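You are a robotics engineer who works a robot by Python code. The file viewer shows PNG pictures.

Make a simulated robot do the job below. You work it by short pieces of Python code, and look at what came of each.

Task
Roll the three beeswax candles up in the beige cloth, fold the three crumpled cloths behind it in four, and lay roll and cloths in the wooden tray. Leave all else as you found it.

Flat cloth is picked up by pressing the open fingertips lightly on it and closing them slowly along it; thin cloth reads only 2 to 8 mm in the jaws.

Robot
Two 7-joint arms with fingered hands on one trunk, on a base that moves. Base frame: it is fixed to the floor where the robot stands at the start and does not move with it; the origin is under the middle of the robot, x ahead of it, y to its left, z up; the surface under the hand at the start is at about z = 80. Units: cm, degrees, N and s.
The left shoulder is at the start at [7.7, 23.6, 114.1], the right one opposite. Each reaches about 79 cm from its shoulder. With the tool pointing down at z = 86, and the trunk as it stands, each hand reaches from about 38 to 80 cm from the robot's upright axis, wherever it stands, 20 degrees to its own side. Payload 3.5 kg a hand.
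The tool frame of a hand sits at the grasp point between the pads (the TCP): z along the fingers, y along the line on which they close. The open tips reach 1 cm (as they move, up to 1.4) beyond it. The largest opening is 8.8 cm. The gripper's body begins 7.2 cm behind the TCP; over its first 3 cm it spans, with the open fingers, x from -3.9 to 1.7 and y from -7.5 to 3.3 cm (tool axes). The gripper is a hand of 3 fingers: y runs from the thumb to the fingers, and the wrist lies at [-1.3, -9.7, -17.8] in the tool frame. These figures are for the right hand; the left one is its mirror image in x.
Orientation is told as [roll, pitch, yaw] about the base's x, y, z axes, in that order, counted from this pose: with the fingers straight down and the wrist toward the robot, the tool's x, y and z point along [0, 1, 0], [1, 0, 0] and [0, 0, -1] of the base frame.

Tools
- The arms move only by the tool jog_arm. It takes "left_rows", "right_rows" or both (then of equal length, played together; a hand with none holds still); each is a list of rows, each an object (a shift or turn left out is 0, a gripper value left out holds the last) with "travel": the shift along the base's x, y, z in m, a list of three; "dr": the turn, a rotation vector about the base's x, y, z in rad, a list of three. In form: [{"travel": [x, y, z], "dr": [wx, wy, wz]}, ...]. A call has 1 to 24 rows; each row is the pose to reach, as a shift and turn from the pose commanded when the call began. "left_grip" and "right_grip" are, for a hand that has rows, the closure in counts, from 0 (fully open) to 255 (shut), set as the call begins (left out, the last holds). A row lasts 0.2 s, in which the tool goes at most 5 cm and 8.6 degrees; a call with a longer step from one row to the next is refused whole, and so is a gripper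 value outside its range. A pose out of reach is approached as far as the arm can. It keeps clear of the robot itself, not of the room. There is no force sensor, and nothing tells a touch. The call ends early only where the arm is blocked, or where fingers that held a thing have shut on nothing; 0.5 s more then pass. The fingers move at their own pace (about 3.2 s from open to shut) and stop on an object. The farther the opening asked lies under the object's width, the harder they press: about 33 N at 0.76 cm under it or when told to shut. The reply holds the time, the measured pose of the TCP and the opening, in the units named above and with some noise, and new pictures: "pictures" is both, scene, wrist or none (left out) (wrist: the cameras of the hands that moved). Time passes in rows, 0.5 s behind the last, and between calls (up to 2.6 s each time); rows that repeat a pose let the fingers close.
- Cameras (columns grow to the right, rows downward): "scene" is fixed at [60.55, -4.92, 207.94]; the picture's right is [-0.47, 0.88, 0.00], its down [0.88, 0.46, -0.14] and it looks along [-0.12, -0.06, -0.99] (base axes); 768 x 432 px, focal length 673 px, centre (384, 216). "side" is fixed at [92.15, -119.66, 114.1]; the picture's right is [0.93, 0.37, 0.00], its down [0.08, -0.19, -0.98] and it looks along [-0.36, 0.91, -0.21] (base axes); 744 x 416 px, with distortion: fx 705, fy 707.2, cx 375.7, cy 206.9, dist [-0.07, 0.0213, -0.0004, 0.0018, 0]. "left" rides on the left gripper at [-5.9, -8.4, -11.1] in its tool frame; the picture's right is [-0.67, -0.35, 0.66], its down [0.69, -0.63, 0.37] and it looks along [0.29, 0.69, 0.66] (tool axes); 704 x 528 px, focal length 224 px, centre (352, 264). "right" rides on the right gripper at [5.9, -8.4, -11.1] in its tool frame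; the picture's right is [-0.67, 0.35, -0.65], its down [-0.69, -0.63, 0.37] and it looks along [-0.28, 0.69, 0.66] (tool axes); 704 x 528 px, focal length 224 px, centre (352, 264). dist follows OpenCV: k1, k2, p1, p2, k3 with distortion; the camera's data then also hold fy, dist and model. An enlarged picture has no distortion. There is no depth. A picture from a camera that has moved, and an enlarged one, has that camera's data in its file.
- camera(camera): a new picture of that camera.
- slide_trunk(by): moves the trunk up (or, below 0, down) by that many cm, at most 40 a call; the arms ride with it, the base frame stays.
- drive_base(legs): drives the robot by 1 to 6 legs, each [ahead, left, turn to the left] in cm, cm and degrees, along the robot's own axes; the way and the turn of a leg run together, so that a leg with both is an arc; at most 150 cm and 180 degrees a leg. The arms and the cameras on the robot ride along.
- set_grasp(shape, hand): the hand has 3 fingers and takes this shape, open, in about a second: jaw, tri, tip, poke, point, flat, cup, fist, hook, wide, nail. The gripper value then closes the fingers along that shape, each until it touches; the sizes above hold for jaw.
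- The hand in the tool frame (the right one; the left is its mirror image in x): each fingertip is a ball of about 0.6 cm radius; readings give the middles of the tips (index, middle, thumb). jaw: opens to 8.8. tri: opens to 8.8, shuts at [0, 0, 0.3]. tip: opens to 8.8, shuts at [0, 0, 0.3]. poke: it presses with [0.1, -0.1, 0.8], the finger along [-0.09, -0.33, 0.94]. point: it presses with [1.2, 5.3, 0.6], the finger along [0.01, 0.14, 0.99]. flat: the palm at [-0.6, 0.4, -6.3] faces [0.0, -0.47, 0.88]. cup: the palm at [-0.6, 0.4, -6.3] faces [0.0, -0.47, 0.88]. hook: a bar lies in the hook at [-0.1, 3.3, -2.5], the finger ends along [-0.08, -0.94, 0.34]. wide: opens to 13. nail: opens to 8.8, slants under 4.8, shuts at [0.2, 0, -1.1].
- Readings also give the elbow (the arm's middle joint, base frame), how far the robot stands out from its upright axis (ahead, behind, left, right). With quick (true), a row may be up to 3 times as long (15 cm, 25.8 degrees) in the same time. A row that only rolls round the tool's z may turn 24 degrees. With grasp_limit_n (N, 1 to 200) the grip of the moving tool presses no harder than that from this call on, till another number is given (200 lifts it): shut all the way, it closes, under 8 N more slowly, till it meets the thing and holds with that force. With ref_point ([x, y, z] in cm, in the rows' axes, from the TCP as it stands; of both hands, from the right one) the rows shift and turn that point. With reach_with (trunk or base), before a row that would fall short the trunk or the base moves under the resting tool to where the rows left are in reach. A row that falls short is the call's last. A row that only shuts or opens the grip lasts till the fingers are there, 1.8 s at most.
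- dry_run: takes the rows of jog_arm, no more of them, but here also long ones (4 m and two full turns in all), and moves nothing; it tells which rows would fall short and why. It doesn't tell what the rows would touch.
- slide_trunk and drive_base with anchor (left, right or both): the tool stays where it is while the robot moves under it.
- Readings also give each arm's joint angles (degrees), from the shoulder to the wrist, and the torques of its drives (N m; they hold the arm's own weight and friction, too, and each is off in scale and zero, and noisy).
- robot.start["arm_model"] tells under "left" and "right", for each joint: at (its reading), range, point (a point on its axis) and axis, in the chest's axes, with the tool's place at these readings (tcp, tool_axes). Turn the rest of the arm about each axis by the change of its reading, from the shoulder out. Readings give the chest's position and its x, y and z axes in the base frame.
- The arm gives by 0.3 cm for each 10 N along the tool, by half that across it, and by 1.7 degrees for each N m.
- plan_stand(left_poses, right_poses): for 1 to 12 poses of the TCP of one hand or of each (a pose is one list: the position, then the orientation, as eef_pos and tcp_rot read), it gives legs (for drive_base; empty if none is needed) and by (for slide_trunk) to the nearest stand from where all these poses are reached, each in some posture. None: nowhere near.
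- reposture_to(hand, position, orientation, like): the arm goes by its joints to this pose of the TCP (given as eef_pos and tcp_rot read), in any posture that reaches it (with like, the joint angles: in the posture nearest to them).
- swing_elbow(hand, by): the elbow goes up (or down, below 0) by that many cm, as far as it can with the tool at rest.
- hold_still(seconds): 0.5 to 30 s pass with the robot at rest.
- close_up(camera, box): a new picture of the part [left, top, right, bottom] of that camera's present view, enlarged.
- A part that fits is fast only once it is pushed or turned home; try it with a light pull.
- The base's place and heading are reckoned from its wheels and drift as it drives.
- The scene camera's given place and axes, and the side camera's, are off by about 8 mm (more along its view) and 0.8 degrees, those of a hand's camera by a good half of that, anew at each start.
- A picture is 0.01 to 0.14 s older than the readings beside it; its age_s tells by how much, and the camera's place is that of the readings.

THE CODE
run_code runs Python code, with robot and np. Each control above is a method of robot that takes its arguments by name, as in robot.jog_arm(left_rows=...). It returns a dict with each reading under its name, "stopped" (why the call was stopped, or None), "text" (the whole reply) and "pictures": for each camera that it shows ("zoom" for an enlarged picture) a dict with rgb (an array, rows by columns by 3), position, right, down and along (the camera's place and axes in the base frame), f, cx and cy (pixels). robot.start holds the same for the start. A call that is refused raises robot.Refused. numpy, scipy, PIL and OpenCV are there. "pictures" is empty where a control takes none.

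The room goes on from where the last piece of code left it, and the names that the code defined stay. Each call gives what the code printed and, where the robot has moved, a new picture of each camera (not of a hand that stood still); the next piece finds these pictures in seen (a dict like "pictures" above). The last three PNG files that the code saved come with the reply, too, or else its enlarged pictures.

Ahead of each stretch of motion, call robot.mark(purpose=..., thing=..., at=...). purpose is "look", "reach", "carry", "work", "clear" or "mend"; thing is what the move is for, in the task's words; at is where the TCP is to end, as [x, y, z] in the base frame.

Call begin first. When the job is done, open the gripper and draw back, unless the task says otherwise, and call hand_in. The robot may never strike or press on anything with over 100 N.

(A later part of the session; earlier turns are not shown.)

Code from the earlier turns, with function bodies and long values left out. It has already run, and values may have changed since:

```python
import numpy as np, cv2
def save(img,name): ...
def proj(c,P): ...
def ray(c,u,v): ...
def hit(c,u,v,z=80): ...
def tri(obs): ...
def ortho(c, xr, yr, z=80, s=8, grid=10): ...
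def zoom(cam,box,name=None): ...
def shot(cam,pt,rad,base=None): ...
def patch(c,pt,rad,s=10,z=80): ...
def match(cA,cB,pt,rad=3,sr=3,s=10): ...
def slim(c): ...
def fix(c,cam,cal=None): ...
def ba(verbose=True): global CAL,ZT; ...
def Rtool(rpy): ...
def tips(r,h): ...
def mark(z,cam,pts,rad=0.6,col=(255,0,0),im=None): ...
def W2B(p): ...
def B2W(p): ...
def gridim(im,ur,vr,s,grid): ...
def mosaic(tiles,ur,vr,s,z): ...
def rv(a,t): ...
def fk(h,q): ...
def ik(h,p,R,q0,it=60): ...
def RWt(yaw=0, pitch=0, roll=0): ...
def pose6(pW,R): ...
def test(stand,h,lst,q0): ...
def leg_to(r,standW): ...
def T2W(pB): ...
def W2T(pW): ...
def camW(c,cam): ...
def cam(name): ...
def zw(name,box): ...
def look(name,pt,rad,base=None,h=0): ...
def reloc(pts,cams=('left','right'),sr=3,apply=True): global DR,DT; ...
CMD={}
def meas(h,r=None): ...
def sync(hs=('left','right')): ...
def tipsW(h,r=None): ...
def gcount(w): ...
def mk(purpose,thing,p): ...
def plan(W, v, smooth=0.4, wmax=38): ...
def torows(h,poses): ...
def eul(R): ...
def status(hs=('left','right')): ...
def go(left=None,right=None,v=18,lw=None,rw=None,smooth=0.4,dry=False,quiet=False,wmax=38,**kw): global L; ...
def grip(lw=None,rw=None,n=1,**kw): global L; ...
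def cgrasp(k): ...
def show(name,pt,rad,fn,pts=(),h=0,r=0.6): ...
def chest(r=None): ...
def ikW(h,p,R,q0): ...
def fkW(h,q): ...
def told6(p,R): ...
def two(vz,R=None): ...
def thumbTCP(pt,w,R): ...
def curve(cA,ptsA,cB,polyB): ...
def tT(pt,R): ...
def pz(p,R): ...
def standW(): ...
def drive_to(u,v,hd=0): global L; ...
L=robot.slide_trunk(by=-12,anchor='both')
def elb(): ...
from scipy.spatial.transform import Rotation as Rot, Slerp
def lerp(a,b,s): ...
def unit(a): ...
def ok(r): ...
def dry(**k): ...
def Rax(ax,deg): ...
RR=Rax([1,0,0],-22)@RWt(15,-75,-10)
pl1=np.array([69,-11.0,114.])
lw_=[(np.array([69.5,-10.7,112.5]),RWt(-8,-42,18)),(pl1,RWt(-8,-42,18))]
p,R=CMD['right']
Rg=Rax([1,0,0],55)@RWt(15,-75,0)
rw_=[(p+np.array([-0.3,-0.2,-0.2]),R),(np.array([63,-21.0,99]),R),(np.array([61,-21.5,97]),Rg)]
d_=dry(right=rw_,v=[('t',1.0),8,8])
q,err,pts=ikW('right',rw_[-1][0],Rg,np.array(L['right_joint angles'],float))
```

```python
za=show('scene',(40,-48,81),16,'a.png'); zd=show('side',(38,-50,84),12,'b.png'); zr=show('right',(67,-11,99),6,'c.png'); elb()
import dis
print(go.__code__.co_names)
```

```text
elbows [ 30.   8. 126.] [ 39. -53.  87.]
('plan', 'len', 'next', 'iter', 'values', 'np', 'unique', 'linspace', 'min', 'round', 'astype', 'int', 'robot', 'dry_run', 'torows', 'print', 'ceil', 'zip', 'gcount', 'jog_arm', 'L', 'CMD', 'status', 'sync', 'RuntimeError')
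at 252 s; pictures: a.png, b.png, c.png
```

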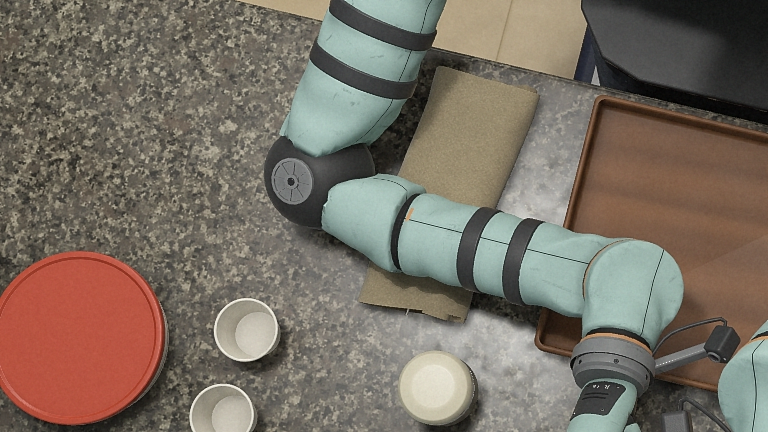

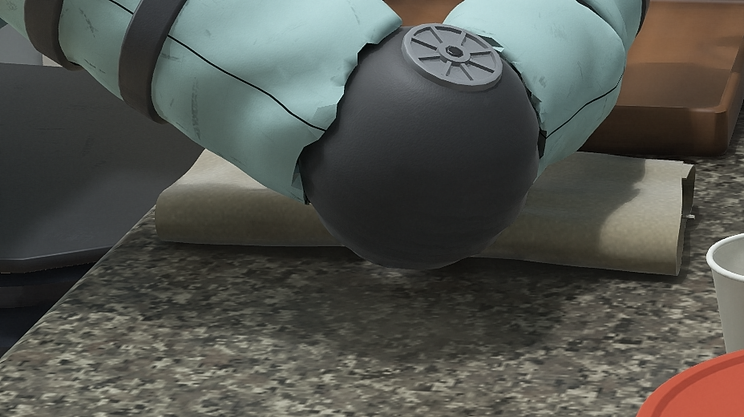

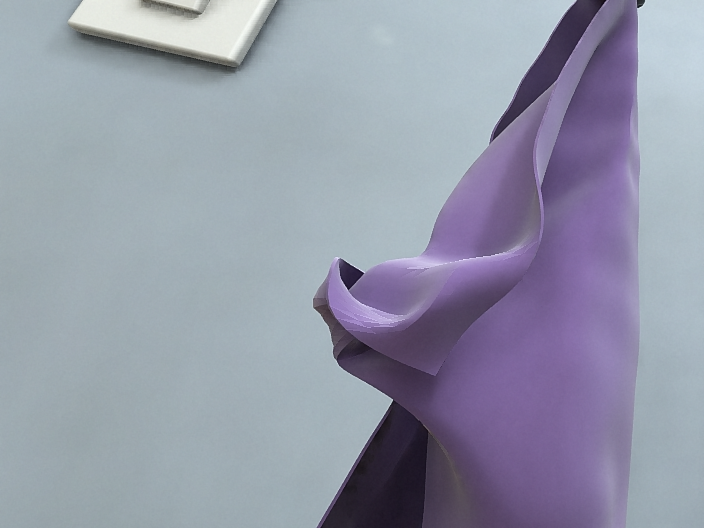

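```python
def elbpath(h,wps,n=4,q0=None,start=None):
    q=np.array(L[h+'_joint angles'],float) if q0 is None else q0
    p0,R0=CMD[h] if start is None else start; out=[]
    for p,R in wps:
        R=R0 if R is None else R
        sl=Slerp([0,1],Rot.from_matrix([R0,R]))
        for s in np.linspace(0,1,n+1)[1:]:
            q,err,pts=ikW(h,lerp(p0,p,s),sl(s).as_matrix(),q); out.append((pts[3].copy(),pts[5].copy(),float(err),q.copy()))
        p0,R0=np.array(p,float),R
    return out
def safe(zmin=92.5,wmin=87.0,**k):
    okk=True
    for h in ('left','right'):
        if k.get(h):
            o=elbpath(h,k[h]); e=min(o,key=lambda a:a[0][2]); w=min(o,key=lambda a:a[1][2])
            print(h,'lowest elbow',e[0].round(),'wrist',w[1].round(),'ikerr',round(max(a[2] for a in o),1),'q',o[-1][3].round().astype(int).tolist())
            if e[0][2]<zmin or w[1][2]<wmin: okk=False
    d=dry(**{a:b for a,b in k.items() if a in('left','right','v')}); print('dry',d)
    return okk and d=='OK'
def mv(purpose,thing,zmin=92.5,wmin=87.0,**k):
    if not safe(zmin,wmin,**k): print('NOT MOVED'); return False
    h='right' if k.get('right') else 'left'
    mk(purpose,thing,k[h][-1][0]); go(**k); elb(); return True
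mk('mend','right elbow clear of the counter',CMD['right'][0]+np.array([0,0,10.]))
L=robot.slide_trunk(by=10); print(L['stopped']); sync(); status(); elb(); print(L['trunk travel left (down, up)'])
zr=show('right',(67,-11,109),6,'a.png'); zd=show('side',(67,-11,109),7,'b.png'); zl=show('left',(67,-11,109),6,'c.png')
```

```text
the arm was blocked; the commanded pose is now the measured one
left at [ 68.82 -11.14 114.49] rpy [ 18.4 -41.9  -8.2] err [0. 0. 0.] 0.0 w 0.0 q [162, 51, -125, 94, 72, -66, 105]
right at [ 61.84 -21.45  98.71] rpy [ 69.6 -59.1 -50.6] err [0. 0. 0.] 0.0 w 3.3 q [74, 33, -55, 114, -15, -93, 136]
elbows [ 30.   8. 126.] [ 38. -53.  86.]
[-9.7, 35.8]
Traceback (most recent call last):
  File "code107", line 26, in <module>
    zr=show('right',(67,-11,109),6,'a.png'); zd=show('side',(67,-11,109),7,'b.png'); zl=show('left',(67,-11,109),6,'c.png')
                                                ~~~~^^^^^^^^^^^^^^^^^^^^^^^^^^^^^^^
  File "code15", line 6, in show
    z=look(name,pt,rad,h=h);im=z['rgb'].copy()
                               ~^^^^^^^
TypeError: 'NoneType' object is not subscriptable
at 254 s; pictures: scene, right, left, side, a.png
```

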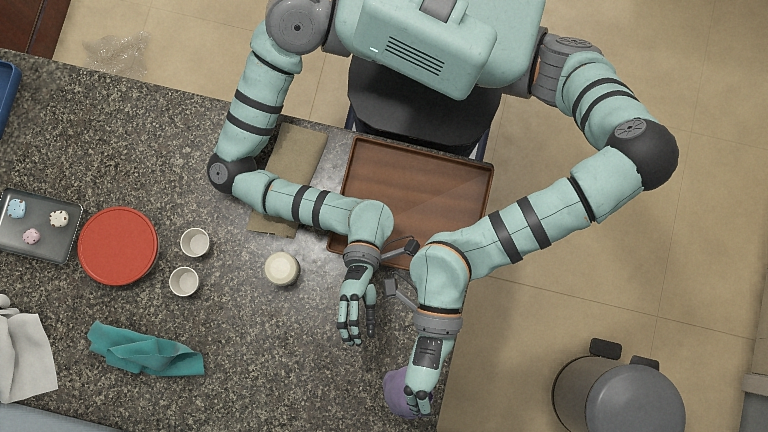

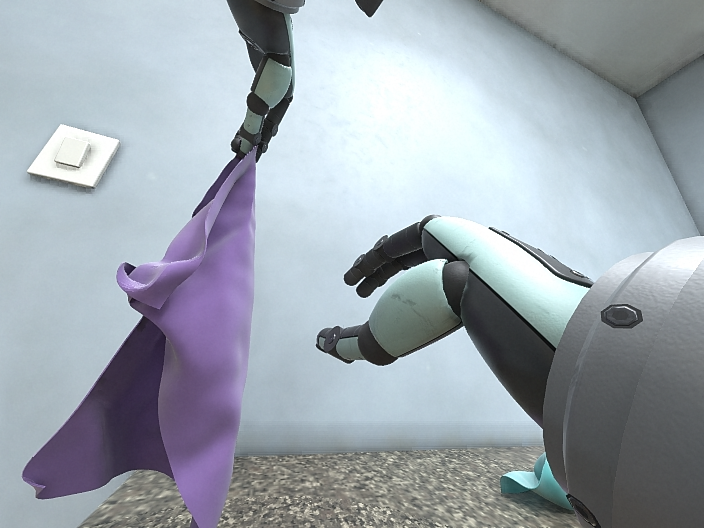

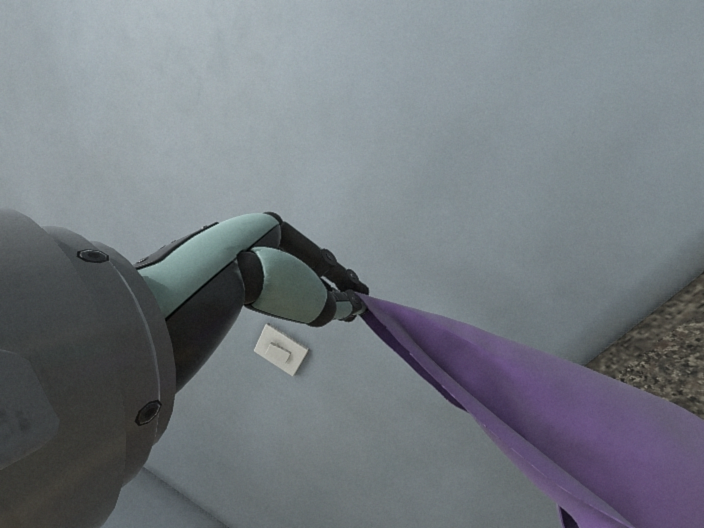

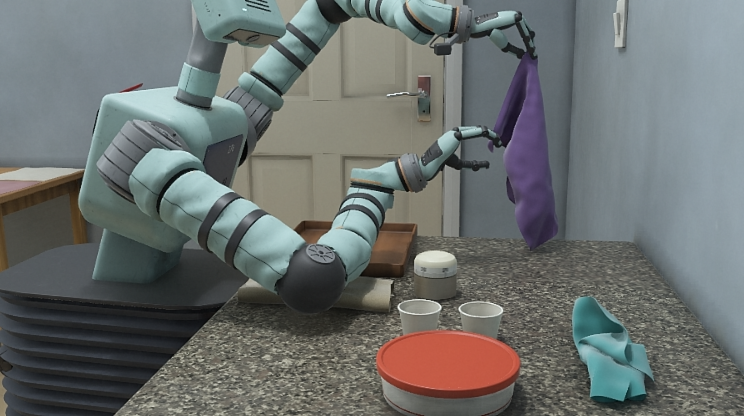

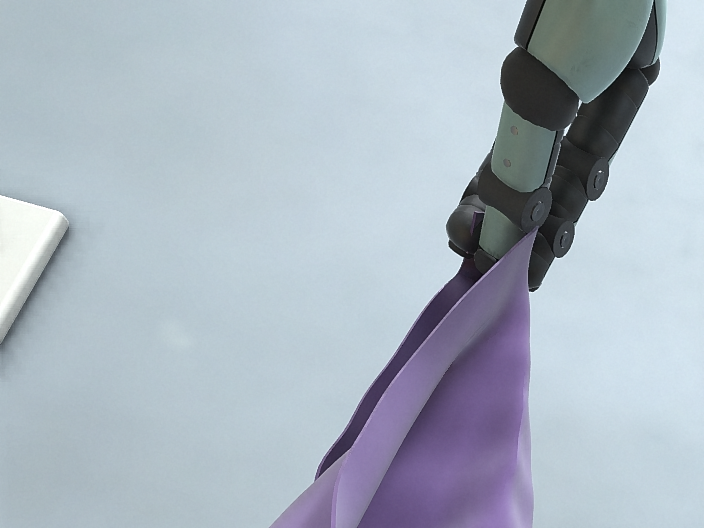

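```python
mk('mend','right elbow clear of the counter',CMD['right'][0])
L=robot.swing_elbow(hand='right',by=18); print(L['stopped']); print(L['text'][-400:]); sync(); status(); elb()
```

```text
None
ques: [14.04, 3.75, 6.33, 0.59, -0.48, -0.4, 0.03]
right_elbow: [53.3, -42.3, 98.8]
right hand out of reach, approached as far as the arm can: row 1
trunk travel left (down, up): [-9.7, 35.8]
robot x, y, heading: [4.68, -21.49, 13.7]
stands out: [71.0, 25.0, 37.0, 38.0]
chest position: [11.96, -19.65, 100.37]
chest axes: [[0.9159, 0.2199, -0.3358], [-0.2335, 0.9724, 0.0], [0.3265, 0.0785, 0.9419]]
left at [ 68.88 -11.06 114.43] rpy [ 18.4 -41.8  -8.1] err [0. 0. 0.] 0.0 w 0.0 q [163, 51, -125, 94, 73, -66, 105]
right at [ 61.9  -21.4   98.71] rpy [ 69.9 -59.1 -50.8] err [0. 0. 0.] 0.0 w 3.3 q [100, 42, -84, 115, 10, -117, 170]
elbows [ 30.   8. 126.] [ 42. -53.  99.]
at 255 s; pictures: scene, side
```

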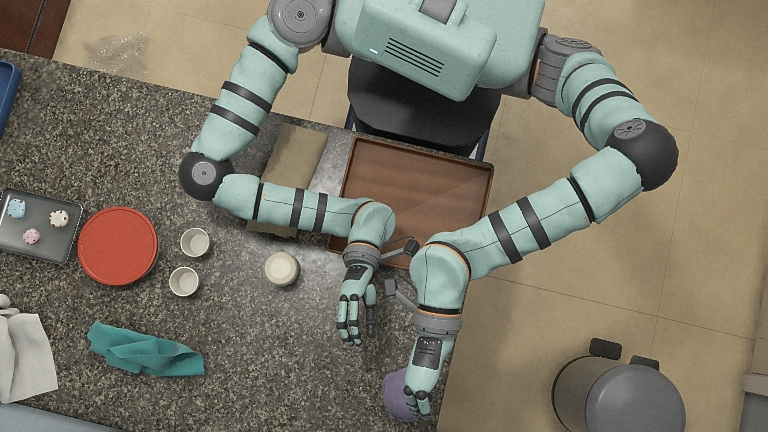

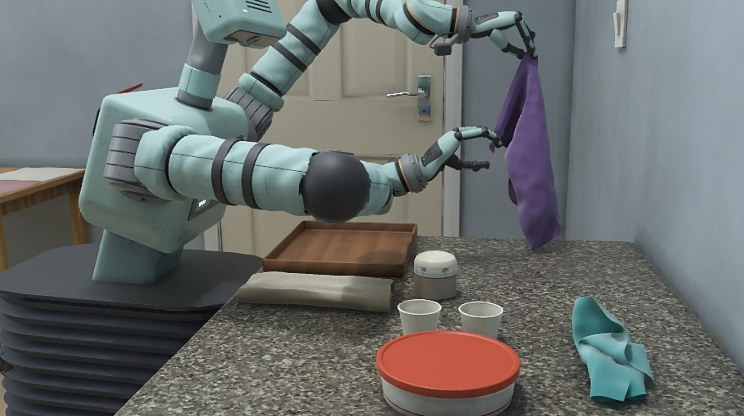

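```python
zr=show('right',(66,-11,99.5),5,'a.png'); zd=show('side',(67,-11,101),8,'b.png'); zs_=show('scene',(66,-11,99),6,'c.png')
```

```text
at 256 s; pictures: a.png, b.png, c.png
```

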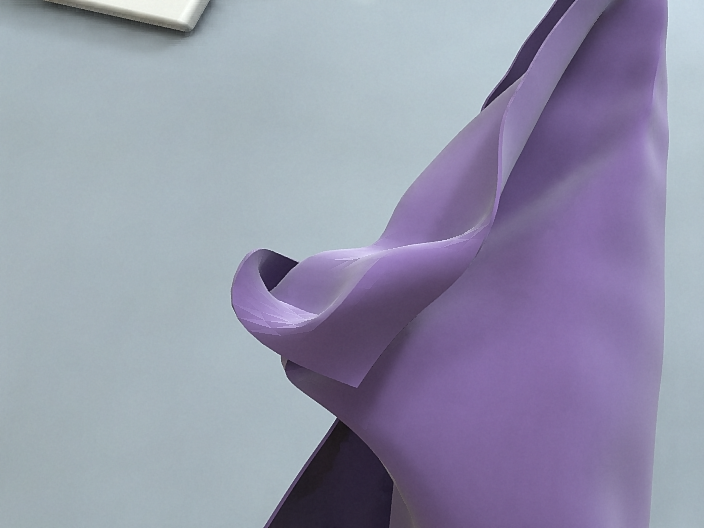

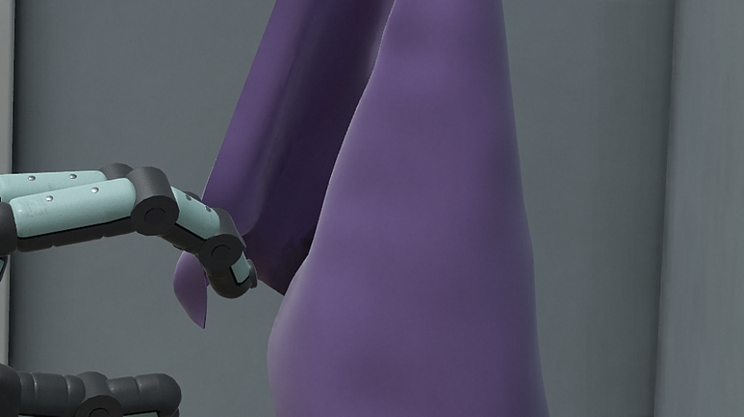

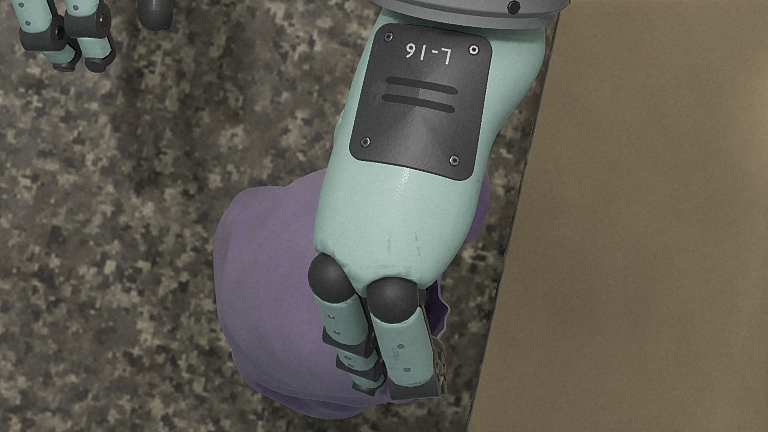

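```python
Pp,e=tri([(zr,357,387),(zd,205,328)]); print(Pp,e, np.linalg.norm(Pp-meas('left')[0]))
polyA=[(205,328),(190,315),(177,293),(174,278),(178,260),(186,250),(200,215),(205,190),(225,130),(250,65),(275,0)]
for nm,pts in [('lower edge',[(320,375),(282,357),(250,335),(234,310),(232,290)]),('upper edge',[(380,355),(410,322),(450,285),(478,252),(497,215),(500,150),(510,100)])]:
    print(nm)
    try: curve(zr,pts,zd,polyA)
    except Exception as ex: print(ex)
print(zr['position'])
zl=show('left',(64,-11,100),7,'a.png'); zr2=show('right',(66,-11,99.5),14,'b.png')
```

```text
[ 62.79851437 -10.6528277   97.12682936] [0.13, 0.13] 18.34439213166203
lower edge
(320, 375) [ 62.8  -10.06  97.15] [0.03, 0.03]
(282, 357) [62.53 -9.55 97.35] [0.0, 0.0]
(250, 335) [62.25 -9.14 97.62] [0.0, 0.0]
(234, 310) [62.03 -8.9  97.97] [0.01, 0.01]
(232, 290) [61.91 -8.83 98.29] [0.0, 0.0]
upper edge
(380, 355) [ 62.45 -10.98  97.58] [0.0, 0.0]
(410, 322) [ 62.04 -11.42  98.19] [0.0, 0.0]
(450, 285) [ 61.79 -11.91  98.91] [0.0, 0.0]
(478, 252) [ 62.03 -12.07  99.67] [0.0, 0.0]
(497, 215) [ 62.39 -12.04 100.56] [0.01, 0.01]
(500, 150) [ 62.82 -11.53 102.13] [0.0, 0.0]
(510, 100) [ 63.29 -11.19 103.55] [0.01, 0.01]
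[ 47.69052956 -17.34438232  96.20553822]
at 256 s; pictures: a.png, b.png
```

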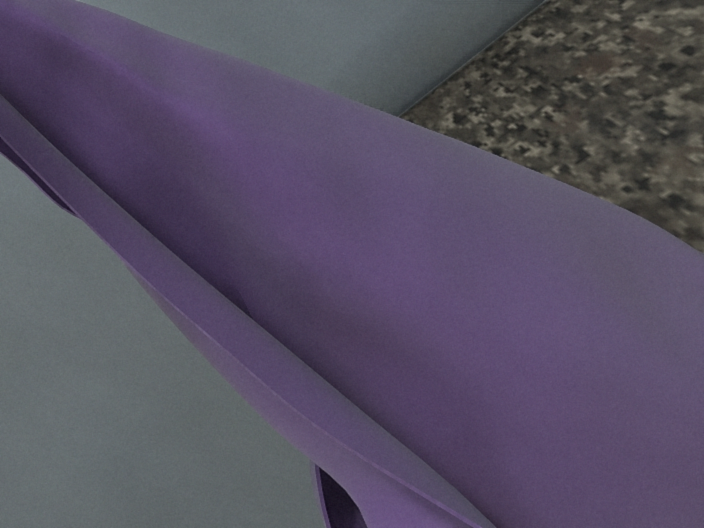

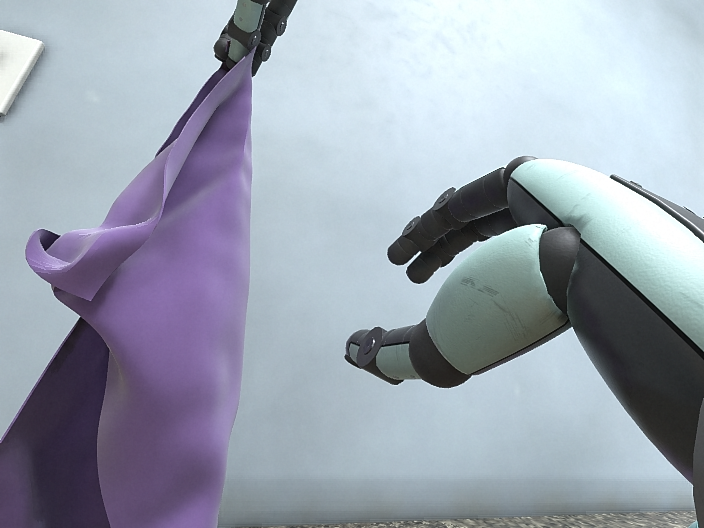

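```python
for e in [(-10,0,90),(-10,0,105),(-25,0,100),(-25,0,115),(5,0,100),(-10,15,105)]:
    Rg=RWt(*e); z=Rg[:,2]
    T=np.array([62.4,-10.3,98.1]); 
    wp=[(T-6*z+np.array([0,0,0.]),Rg),(T,Rg)]
    print(e); safe(right=wp,v=10)
```

```text
(-10, 0, 90)
right lowest elbow [ 41. -53.  92.] wrist [ 43. -27.  95.] ikerr 0.0 q [85, 37, -56, 101, 12, -41, 170]
dry OK
(-10, 0, 105)
right lowest elbow [ 35. -54.  82.] wrist [ 49. -31.  91.] ikerr 0.0 q [70, 24, -42, 97, -9, -30, 170]
dry OK
(-25, 0, 100)
right lowest elbow [ 35. -52.  81.] wrist [ 44. -27.  93.] ikerr 0.0 q [69, 18, -42, 101, -8, -56, 170]
dry OK
(-25, 0, 115)
right lowest elbow [ 28. -45.  74.] wrist [ 45. -25.  87.] ikerr 0.0 q [57, 1, -28, 94, -38, -32, 170]
dry OK
(5, 0, 100)
right lowest elbow [ 38. -57.  89.] wrist [ 55. -34.  93.] ikerr 0.0 q [81, 35, -53, 91, -2, -9, 170]
dry OK
(-10, 15, 105)
right lowest elbow [ 36. -55.  83.] wrist [ 47. -31.  93.] ikerr 0.0 q [71, 24, -40, 101, 12, -43, 170]
dry OK
at 256 s; pictures: scene, side
```

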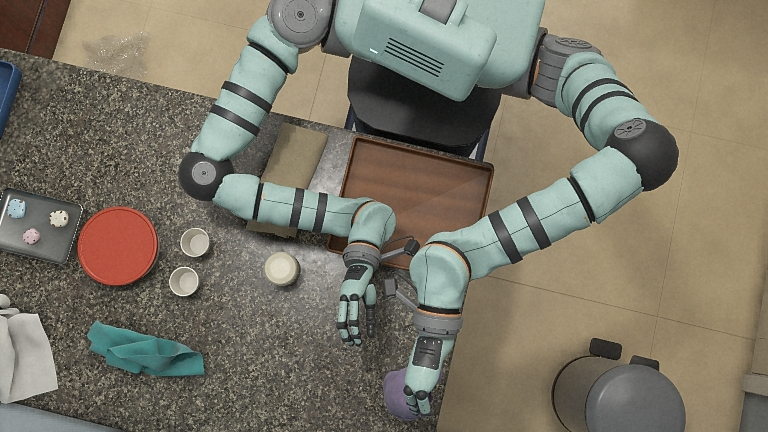

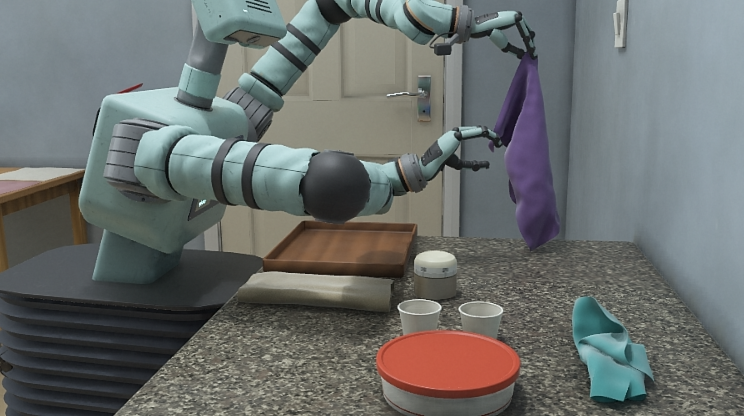

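```python
for yl in (25,35,45):
    print('left',yl); safe(left=[(np.array([67,-17,118.]),RWt(yl,-42,18))],v=10)
for mid,pre,fin in [((20,-35,30),(35,-10,65),(20,-10,90)),((20,-35,20),(45,-10,60),(25,-15,90)),((20,-35,20),(45,-10,60),(25,-15,105)),((20,-35,20),(45,-10,60),(15,-20,100))]:
    T=np.array([61.5,-20,101.6]); z=RWt(*fin)[:,2]
    wp=[(np.array([61,-26,101.]),RWt(*mid)),(np.array([62,-29,101.]),RWt(*pre)),(T-4*z,RWt(*fin)),(T,RWt(*fin))]
    print(fin); safe(right=wp,v=10)
    print([ (o[3].round().astype(int).tolist(),int(o[0][2])) for o in elbpath('right',wp)[3::4]])
```

```text
left 25
left lowest elbow [ 32.  -8. 123.] wrist [ 50. -17. 122.] ikerr 0.0 q [161, 18, -127, 56, 113, -104, 112]
dry OK
left 35
left lowest elbow [ 33. -12. 119.] wrist [ 50. -18. 122.] ikerr 0.0 q [155, 9, -130, 37, 120, -115, 111]
dry OK
left 45
left lowest elbow [ 34. -16. 113.] wrist [ 50. -19. 122.] ikerr 1.2 q [146, -1, -129, 11, 119, -124, 105]
dry left hand would fall short: row 8, 9 (row 8: the arm would meet the robot's body; short by 0.8 cm and 6.0 degrees; no clear posture reaches the last pose from here; it do
(20, -10, 90)
right lowest elbow [ 40. -57. 104.] wrist [ 43. -30.  96.] ikerr 0.0 q [108, 59, -90, 88, 40, 35, 122]
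dry OK
[([133, 73, -108, 114, 12, -17, 137], 114), ([124, 63, -110, 74, 4, 62, 132], 111), ([109, 61, -94, 84, 34, 42, 126], 105), ([108, 59, -90, 88, 40, 35, 122], 104)]
(25, -15, 90)
right lowest elbow [ 40. -57. 104.] wrist [ 43. -29.  97.] ikerr 0.0 q [124, 52, -119, 81, 53, 61, 104]
dry OK
[([137, 72, -108, 116, 32, -30, 122], 116), ([134, 51, -134, 62, 14, 84, 114], 114), ([123, 53, -121, 75, 47, 67, 108], 109), ([124, 52, -119, 81, 53, 61, 104], 110)]
(25, -15, 105)
right lowest elbow [ 40. -57. 104.] wrist [ 63. -42.  92.] ikerr 0.0 q [117, 48, -115, 76, 54, 74, 103]
dry OK
[([137, 72, -108, 116, 32, -30, 122], 116), ([134, 51, -134, 62, 14, 84, 114], 114), ([115, 48, -116, 70, 49, 79, 106], 105), ([117, 48, -115, 76, 54, 74, 103], 106)]
(15, -20, 100)
right lowest elbow [ 40. -57. 104.] wrist [ 60. -42.  94.] ikerr 0.0 q [116, 53, -110, 86, 65, 61, 87]
dry OK
[([137, 72, -108, 116, 32, -30, 122], 116), ([134, 51, -134, 62, 14, 84, 114], 114), ([115, 56, -112, 83, 59, 66, 91], 106), ([116, 53, -110, 86, 65, 61, 87], 106)]
at 256 s; pictures: scene, side
```

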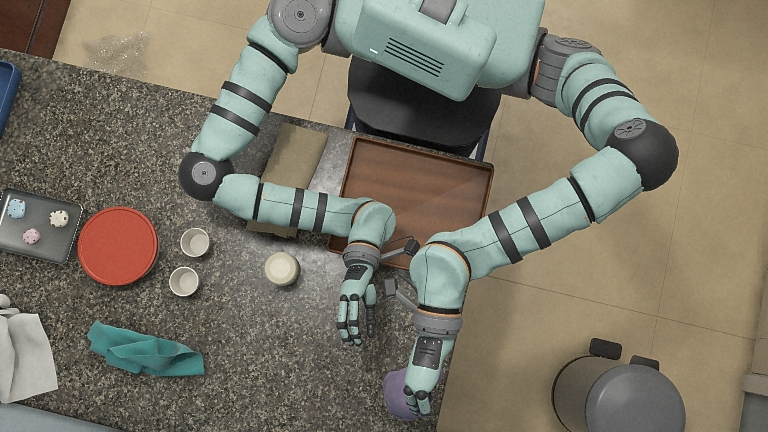

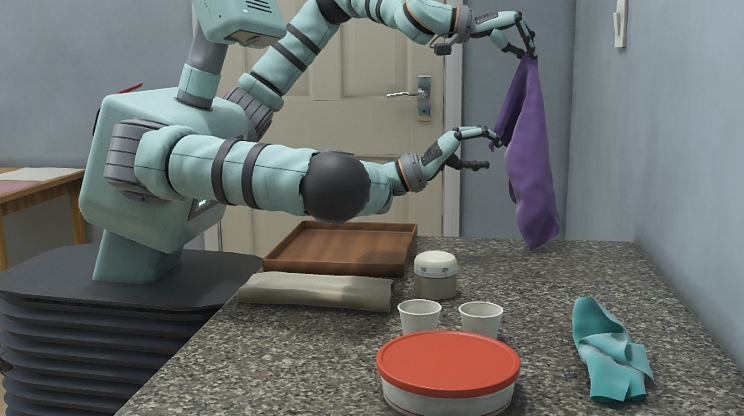

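```python
pl0=CMD['left'][0].copy(); pl1=np.array([67,-13,118.])
lw_=[(lerp(pl0,pl1,s),RWt(-8+33*s,-42,18)) for s in (0.4,0.75,1.0)]
rw_=[(np.array([60.5,-25,101.5]),RWt(20,-35,30)),(np.array([60,-26,102.]),RWt(32,-10,65)),(np.array([59.5,-25,102.]),RWt(15,-10,88))]
if mv('mend','purple cloth: the released corner',left=lw_,right=rw_,v=10,rw=2.6):
    zr=show('right',(61.7,-16,102),6,'a.png'); zs_=show('scene',(63,-17,101),7,'c.png'); zd=show('side',(64,-16,101),8,'b.png')
```

```text
left lowest elbow [ 31.  -5. 125.] wrist [ 50. -14. 121.] ikerr 0.0 q [163, 25, -129, 66, 110, -101, 114]
right lowest elbow [ 40. -57. 104.] wrist [ 43. -30.  97.] ikerr 0.0 q [107, 70, -89, 100, 47, 29, 117]
dry OK
t 260.4 20 rows
left at [ 67.   -13.05 118.06] rpy [ 18.3 -42.2  24.9] err [ 0.   -0.05  0.06] 0.3 w 0.0 q [155, 31, -110, 67, 101, -117, 118]
right at [ 59.51 -25.14 102.02] rpy [87.8 -9.9 14.8] err [ 0.01 -0.14  0.02] 0.3 w 2.8 q [111, 71, -95, 101, 52, 31, 112]
elbows [ 34.  -2. 123.] [ 35. -64. 108.]
at 261 s; pictures: scene, right, left, side, a.png, c.png, b.png
```

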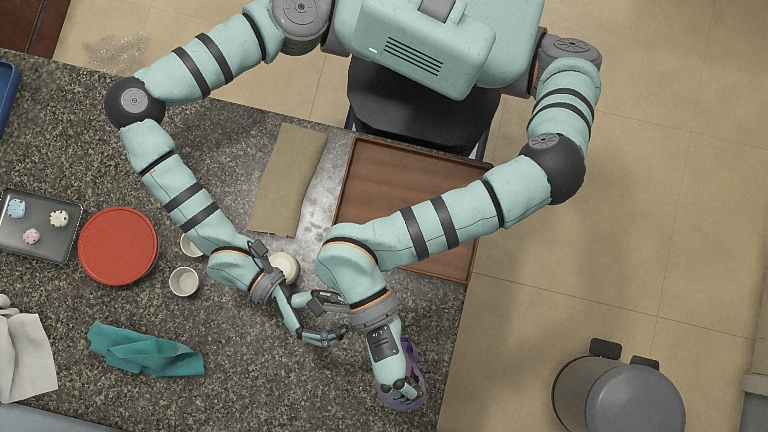

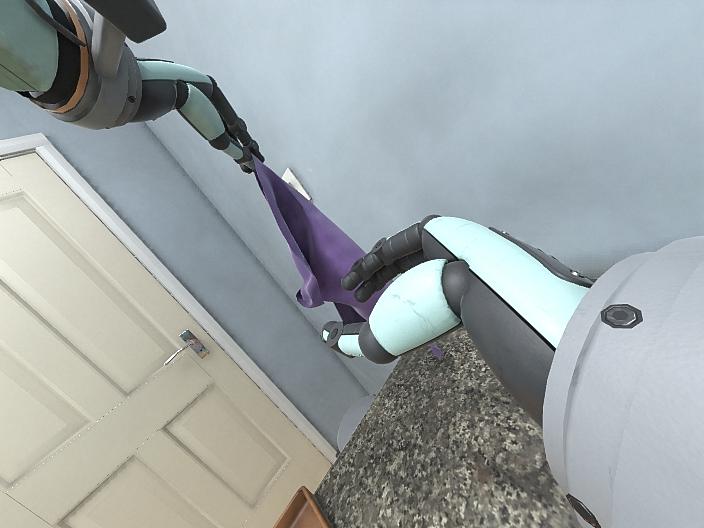

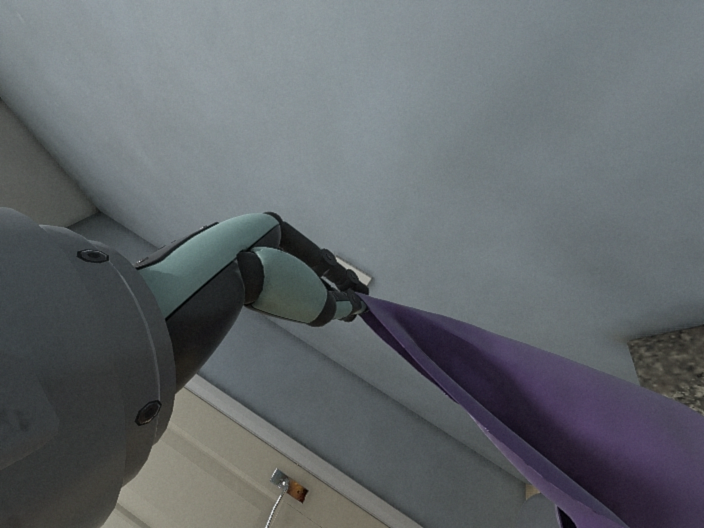

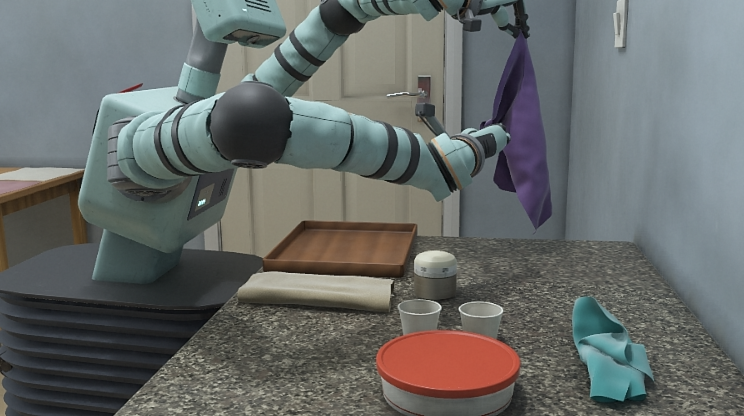

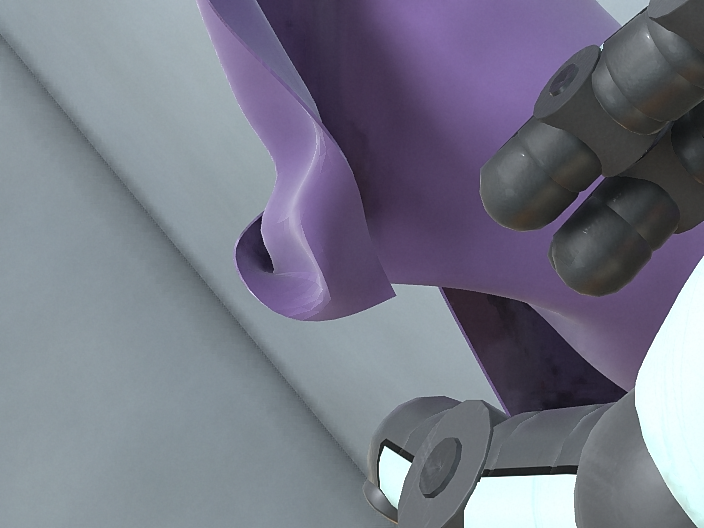

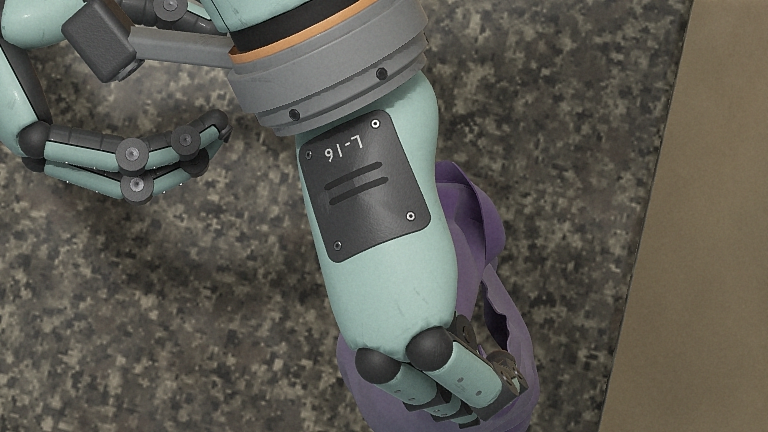

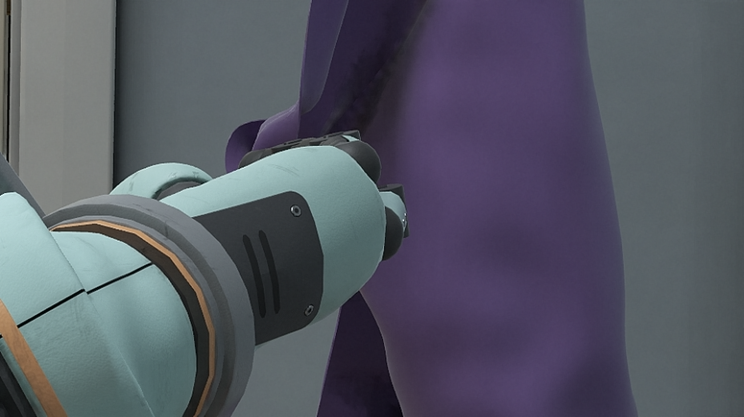

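```python
zr=show('right',(61.7,-16,102),6,'a.png'); zs_=show('scene',(63,-17,101),7,'c.png'); zd=show('side',(64,-16,101),8,'b.png')
old=np.array([[62.8,-10.65,97.13],[62.25,-9.14,97.62],[61.91,-8.83,98.29],[61.79,-11.91,98.91],[62.39,-12.04,100.56]])
c0=np.array([68.88,-11.06,114.43]); c1=meas('left')[0]
for a in (15,20,25,30,33):
    new=(Rax([0,0,1],a)@(old-c0).T).T+c1
    print(a,new[0].round(1),[np.round(proj(zr,p)).tolist() for p in new[[0,2,3]]],np.round(proj(zs_,new[2])),np.round(proj(zd,new[2])))
for z in (100.4,100.76,101.1): print(hit(zr,395,296,z).round(2))
```

```text
15 [ 61.  -14.2 100.8] [[305.0, 329.0], [194.0, 333.0], [251.0, 278.0]] [511. 158.] [207. 162.]
20 [ 61.1 -14.7 100.8] [[320.0, 324.0], [204.0, 333.0], [272.0, 266.0]] [495. 154.] [207. 164.]
25 [ 61.3 -15.2 100.8] [[336.0, 317.0], [216.0, 330.0], [295.0, 253.0]] [479. 152.] [209. 166.]
30 [ 61.5 -15.7 100.8] [[354.0, 309.0], [231.0, 325.0], [320.0, 237.0]] [463. 151.] [213. 168.]
33 [ 61.7 -16.  100.8] [[366.0, 303.0], [241.0, 321.0], [336.0, 227.0]] [453. 151.] [216. 170.]
[ 62.29 -15.85 100.4 ]
[ 61.78 -17.15 100.76]
[ 61.29 -18.38 101.1 ]
at 261 s; pictures: a.png, c.png, b.png
```

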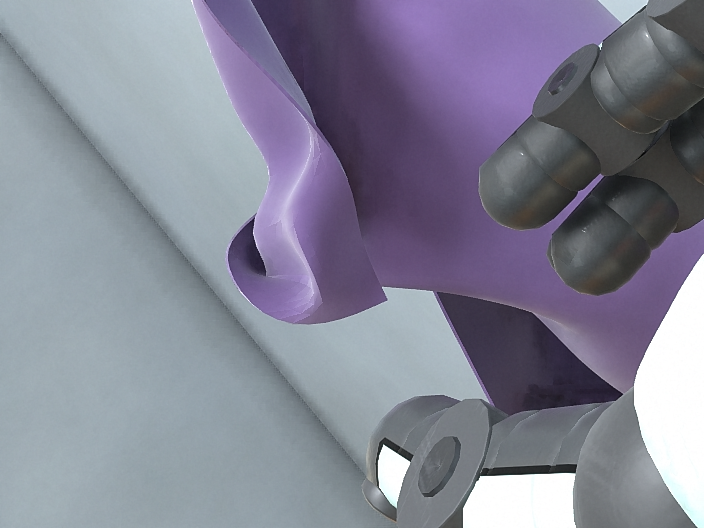

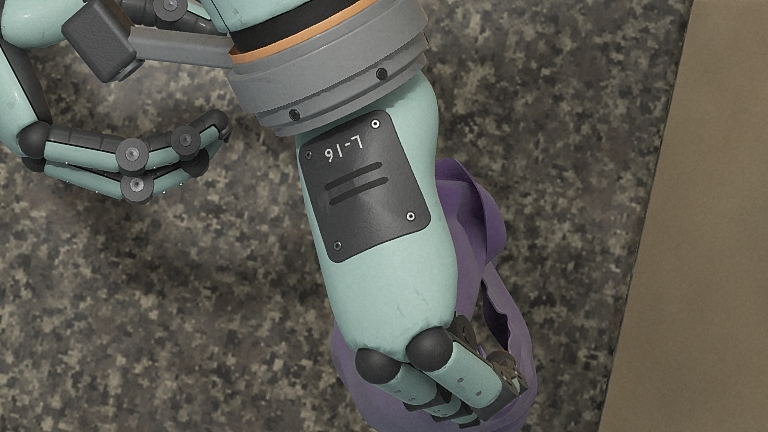

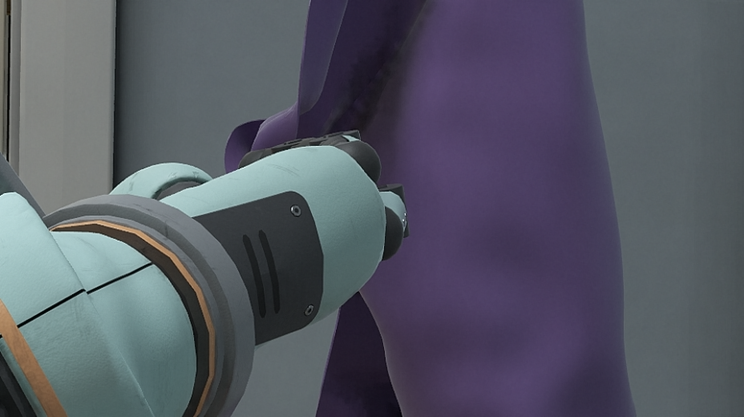

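```python
Rg=RWt(20,-24,92); x,y,z=Rg.T; print(Rg.round(2))
Tf=np.array([61.2,-16.4,101.7])
Ti=Tf-1.1*y+0.2*z; Tp=Ti-3*z-0.7*x+0.3*y
rw_=[(Tp,Rg),(Ti-0.8*z-0.5*x,Rg),(Ti,Rg)]
if mv('mend','purple cloth: the released corner',right=rw_,v=[8,4,3]):
    print(tipsW('right').round(1))
    zr=show('right',Tf,4,'a.png'); zs_=show('scene',(62,-17,101),5,'c.png'); zl=show('left',(62,-17,103),5,'b.png')
```

```text
[[-0.37  0.86 -0.36]
 [-0.17  0.31  0.93]
 [ 0.91  0.41  0.03]]
right lowest elbow [ 40. -57. 102.] wrist [ 60. -39.  95.] ikerr 0.0 q [103, 52, -87, 85, 48, 42, 97]
dry OK
t 263.7 11 rows
right at [ 60.18 -16.66 101.31] rpy [ 91.8 -23.9  19.8] err [-0.   -0.1   0.05] 0.3 w 2.8 q [104, 52, -87, 86, 50, 41, 96]
elbows [ 34.  -2. 123.] [ 40. -57. 103.]
[[ 61.4 -15.9 102.6]
 [ 62.  -15.7 101.3]
 [ 58.4 -17.  100.5]]
at 264 s; pictures: scene, right, side, a.png, c.png, b.png
```

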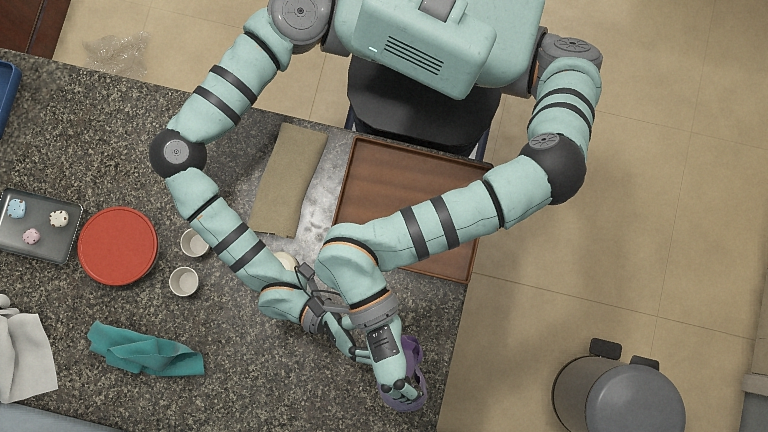

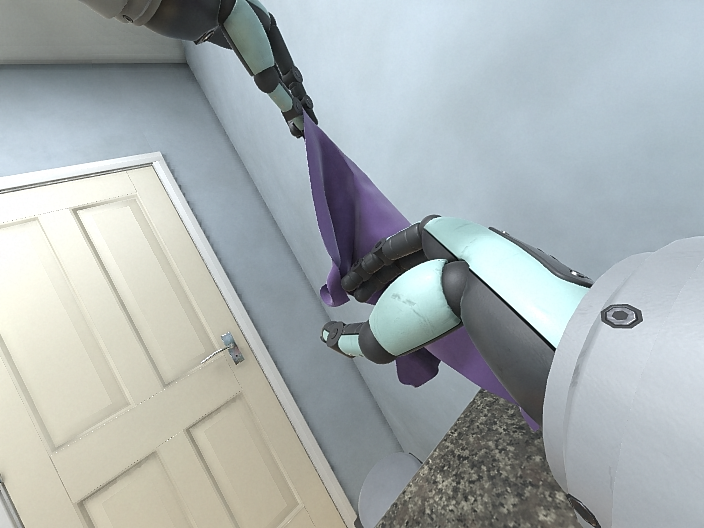

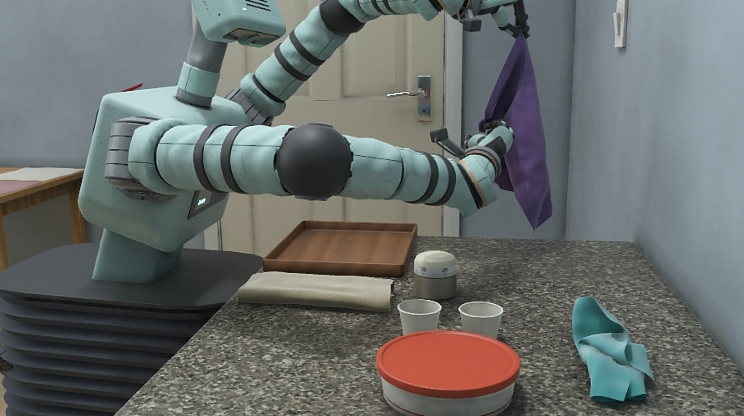

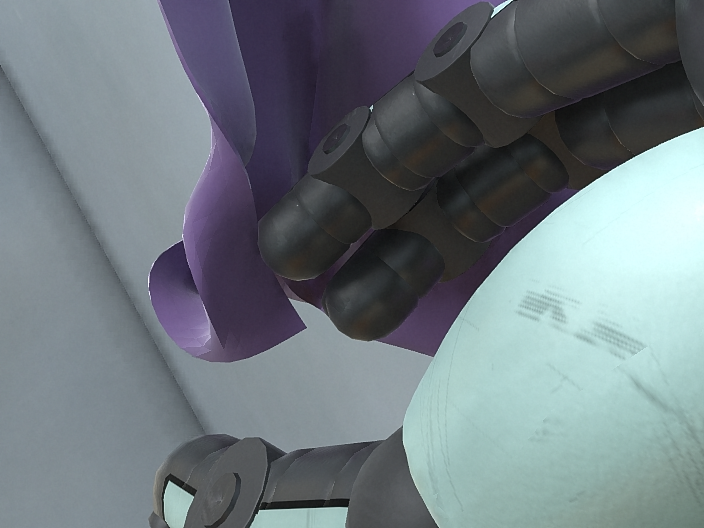

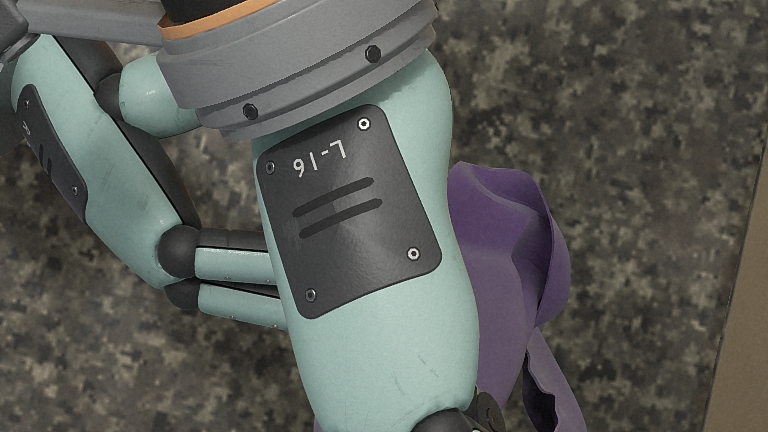

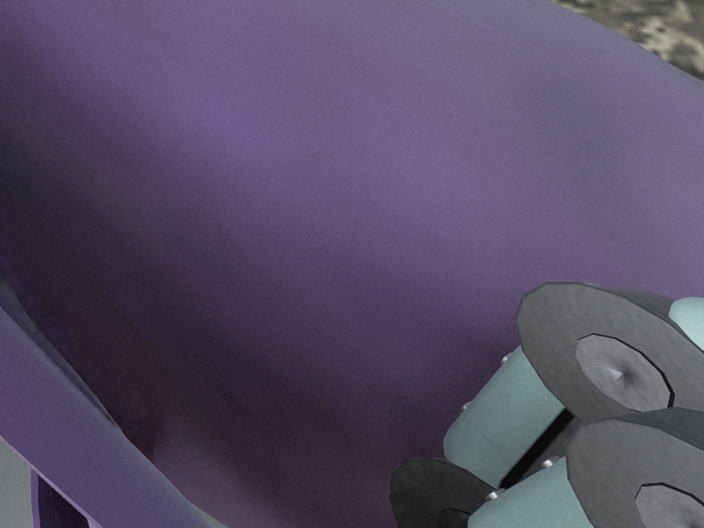

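```python
pT,RT=meas('right')
def tool(p,h='right'):
    pT,RT=meas(h); return (RT.T@(np.array(p)-pT)).round(2)
c1=meas('left')[0]
def onsphere(c,px,py,cen,r):
    o=np.array(c['position']); d=unit(hit(c,px,py,50.0)-o) 
    b=d@(o-cen); disc=b*b-((o-cen)@(o-cen)-r*r)
    return [o+d*(-b+s*np.sqrt(max(disc,0))) for s in (-1,1)],disc
print(zr['position'])
o=np.array(zr['position'])
import inspect
d=ray(zr,305,328); print(d)
polyS=[(450,168),(462,162),(500,168),(530,180),(545,205),(558,235),(570,290)]
curve(zr,[(215,362),(175,342),(152,305),(150,275),(160,255)],zs_,polyS)
```

```text
[ 54.88977124 -30.70657734 102.75428564]
[ 0.38009363  0.91995286 -0.09599776]
(215, 362) [ 60.02 -14.8  101.37] [0.0, 0.0]
(175, 342) [ 60.04 -13.51 101.83] [0.0, 0.0]
(152, 305) [ 60.05 -13.39 102.49] [0.0, 0.0]
(150, 275) [ 59.94 -14.38 102.89] [0.0, 0.0]
(160, 255) [ 59.99 -15.07 103.06] [0.0, 0.0]
at 264 s; pictures: none, as the robot has not moved
```

```python
p,R=CMD['right']; x,y,z=R.T
dF=np.array([-1.25,0.95,-0.1])   # finger travel
T=p+dF+0.5*y
mk('mend','purple cloth: the released corner',T)
go(right=[(T,R)],v=[('t',1.0)],rw=1.8)
print(tipsW('right').round(1))
zr=show('right',T,3.5,'a.png'); zs_=show('scene',(61,-16,101),5,'c.png'); zd=show('side',(61,-16,102),5,'b.png')
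```

```text
t 266.4 7 rows
right at [ 59.34 -15.53 101.37] rpy [ 91.8 -23.9  19.8] err [-0.02 -0.08  0.01] 0.3 w 1.82 q [103, 52, -85, 88, 52, 38, 94]
[[ 60.3 -14.9 102.4]
 [ 60.8 -14.6 101.1]
 [ 57.9 -15.8 100.7]]
at 266 s; pictures: scene, right, side, a.png, c.png, b.png
```

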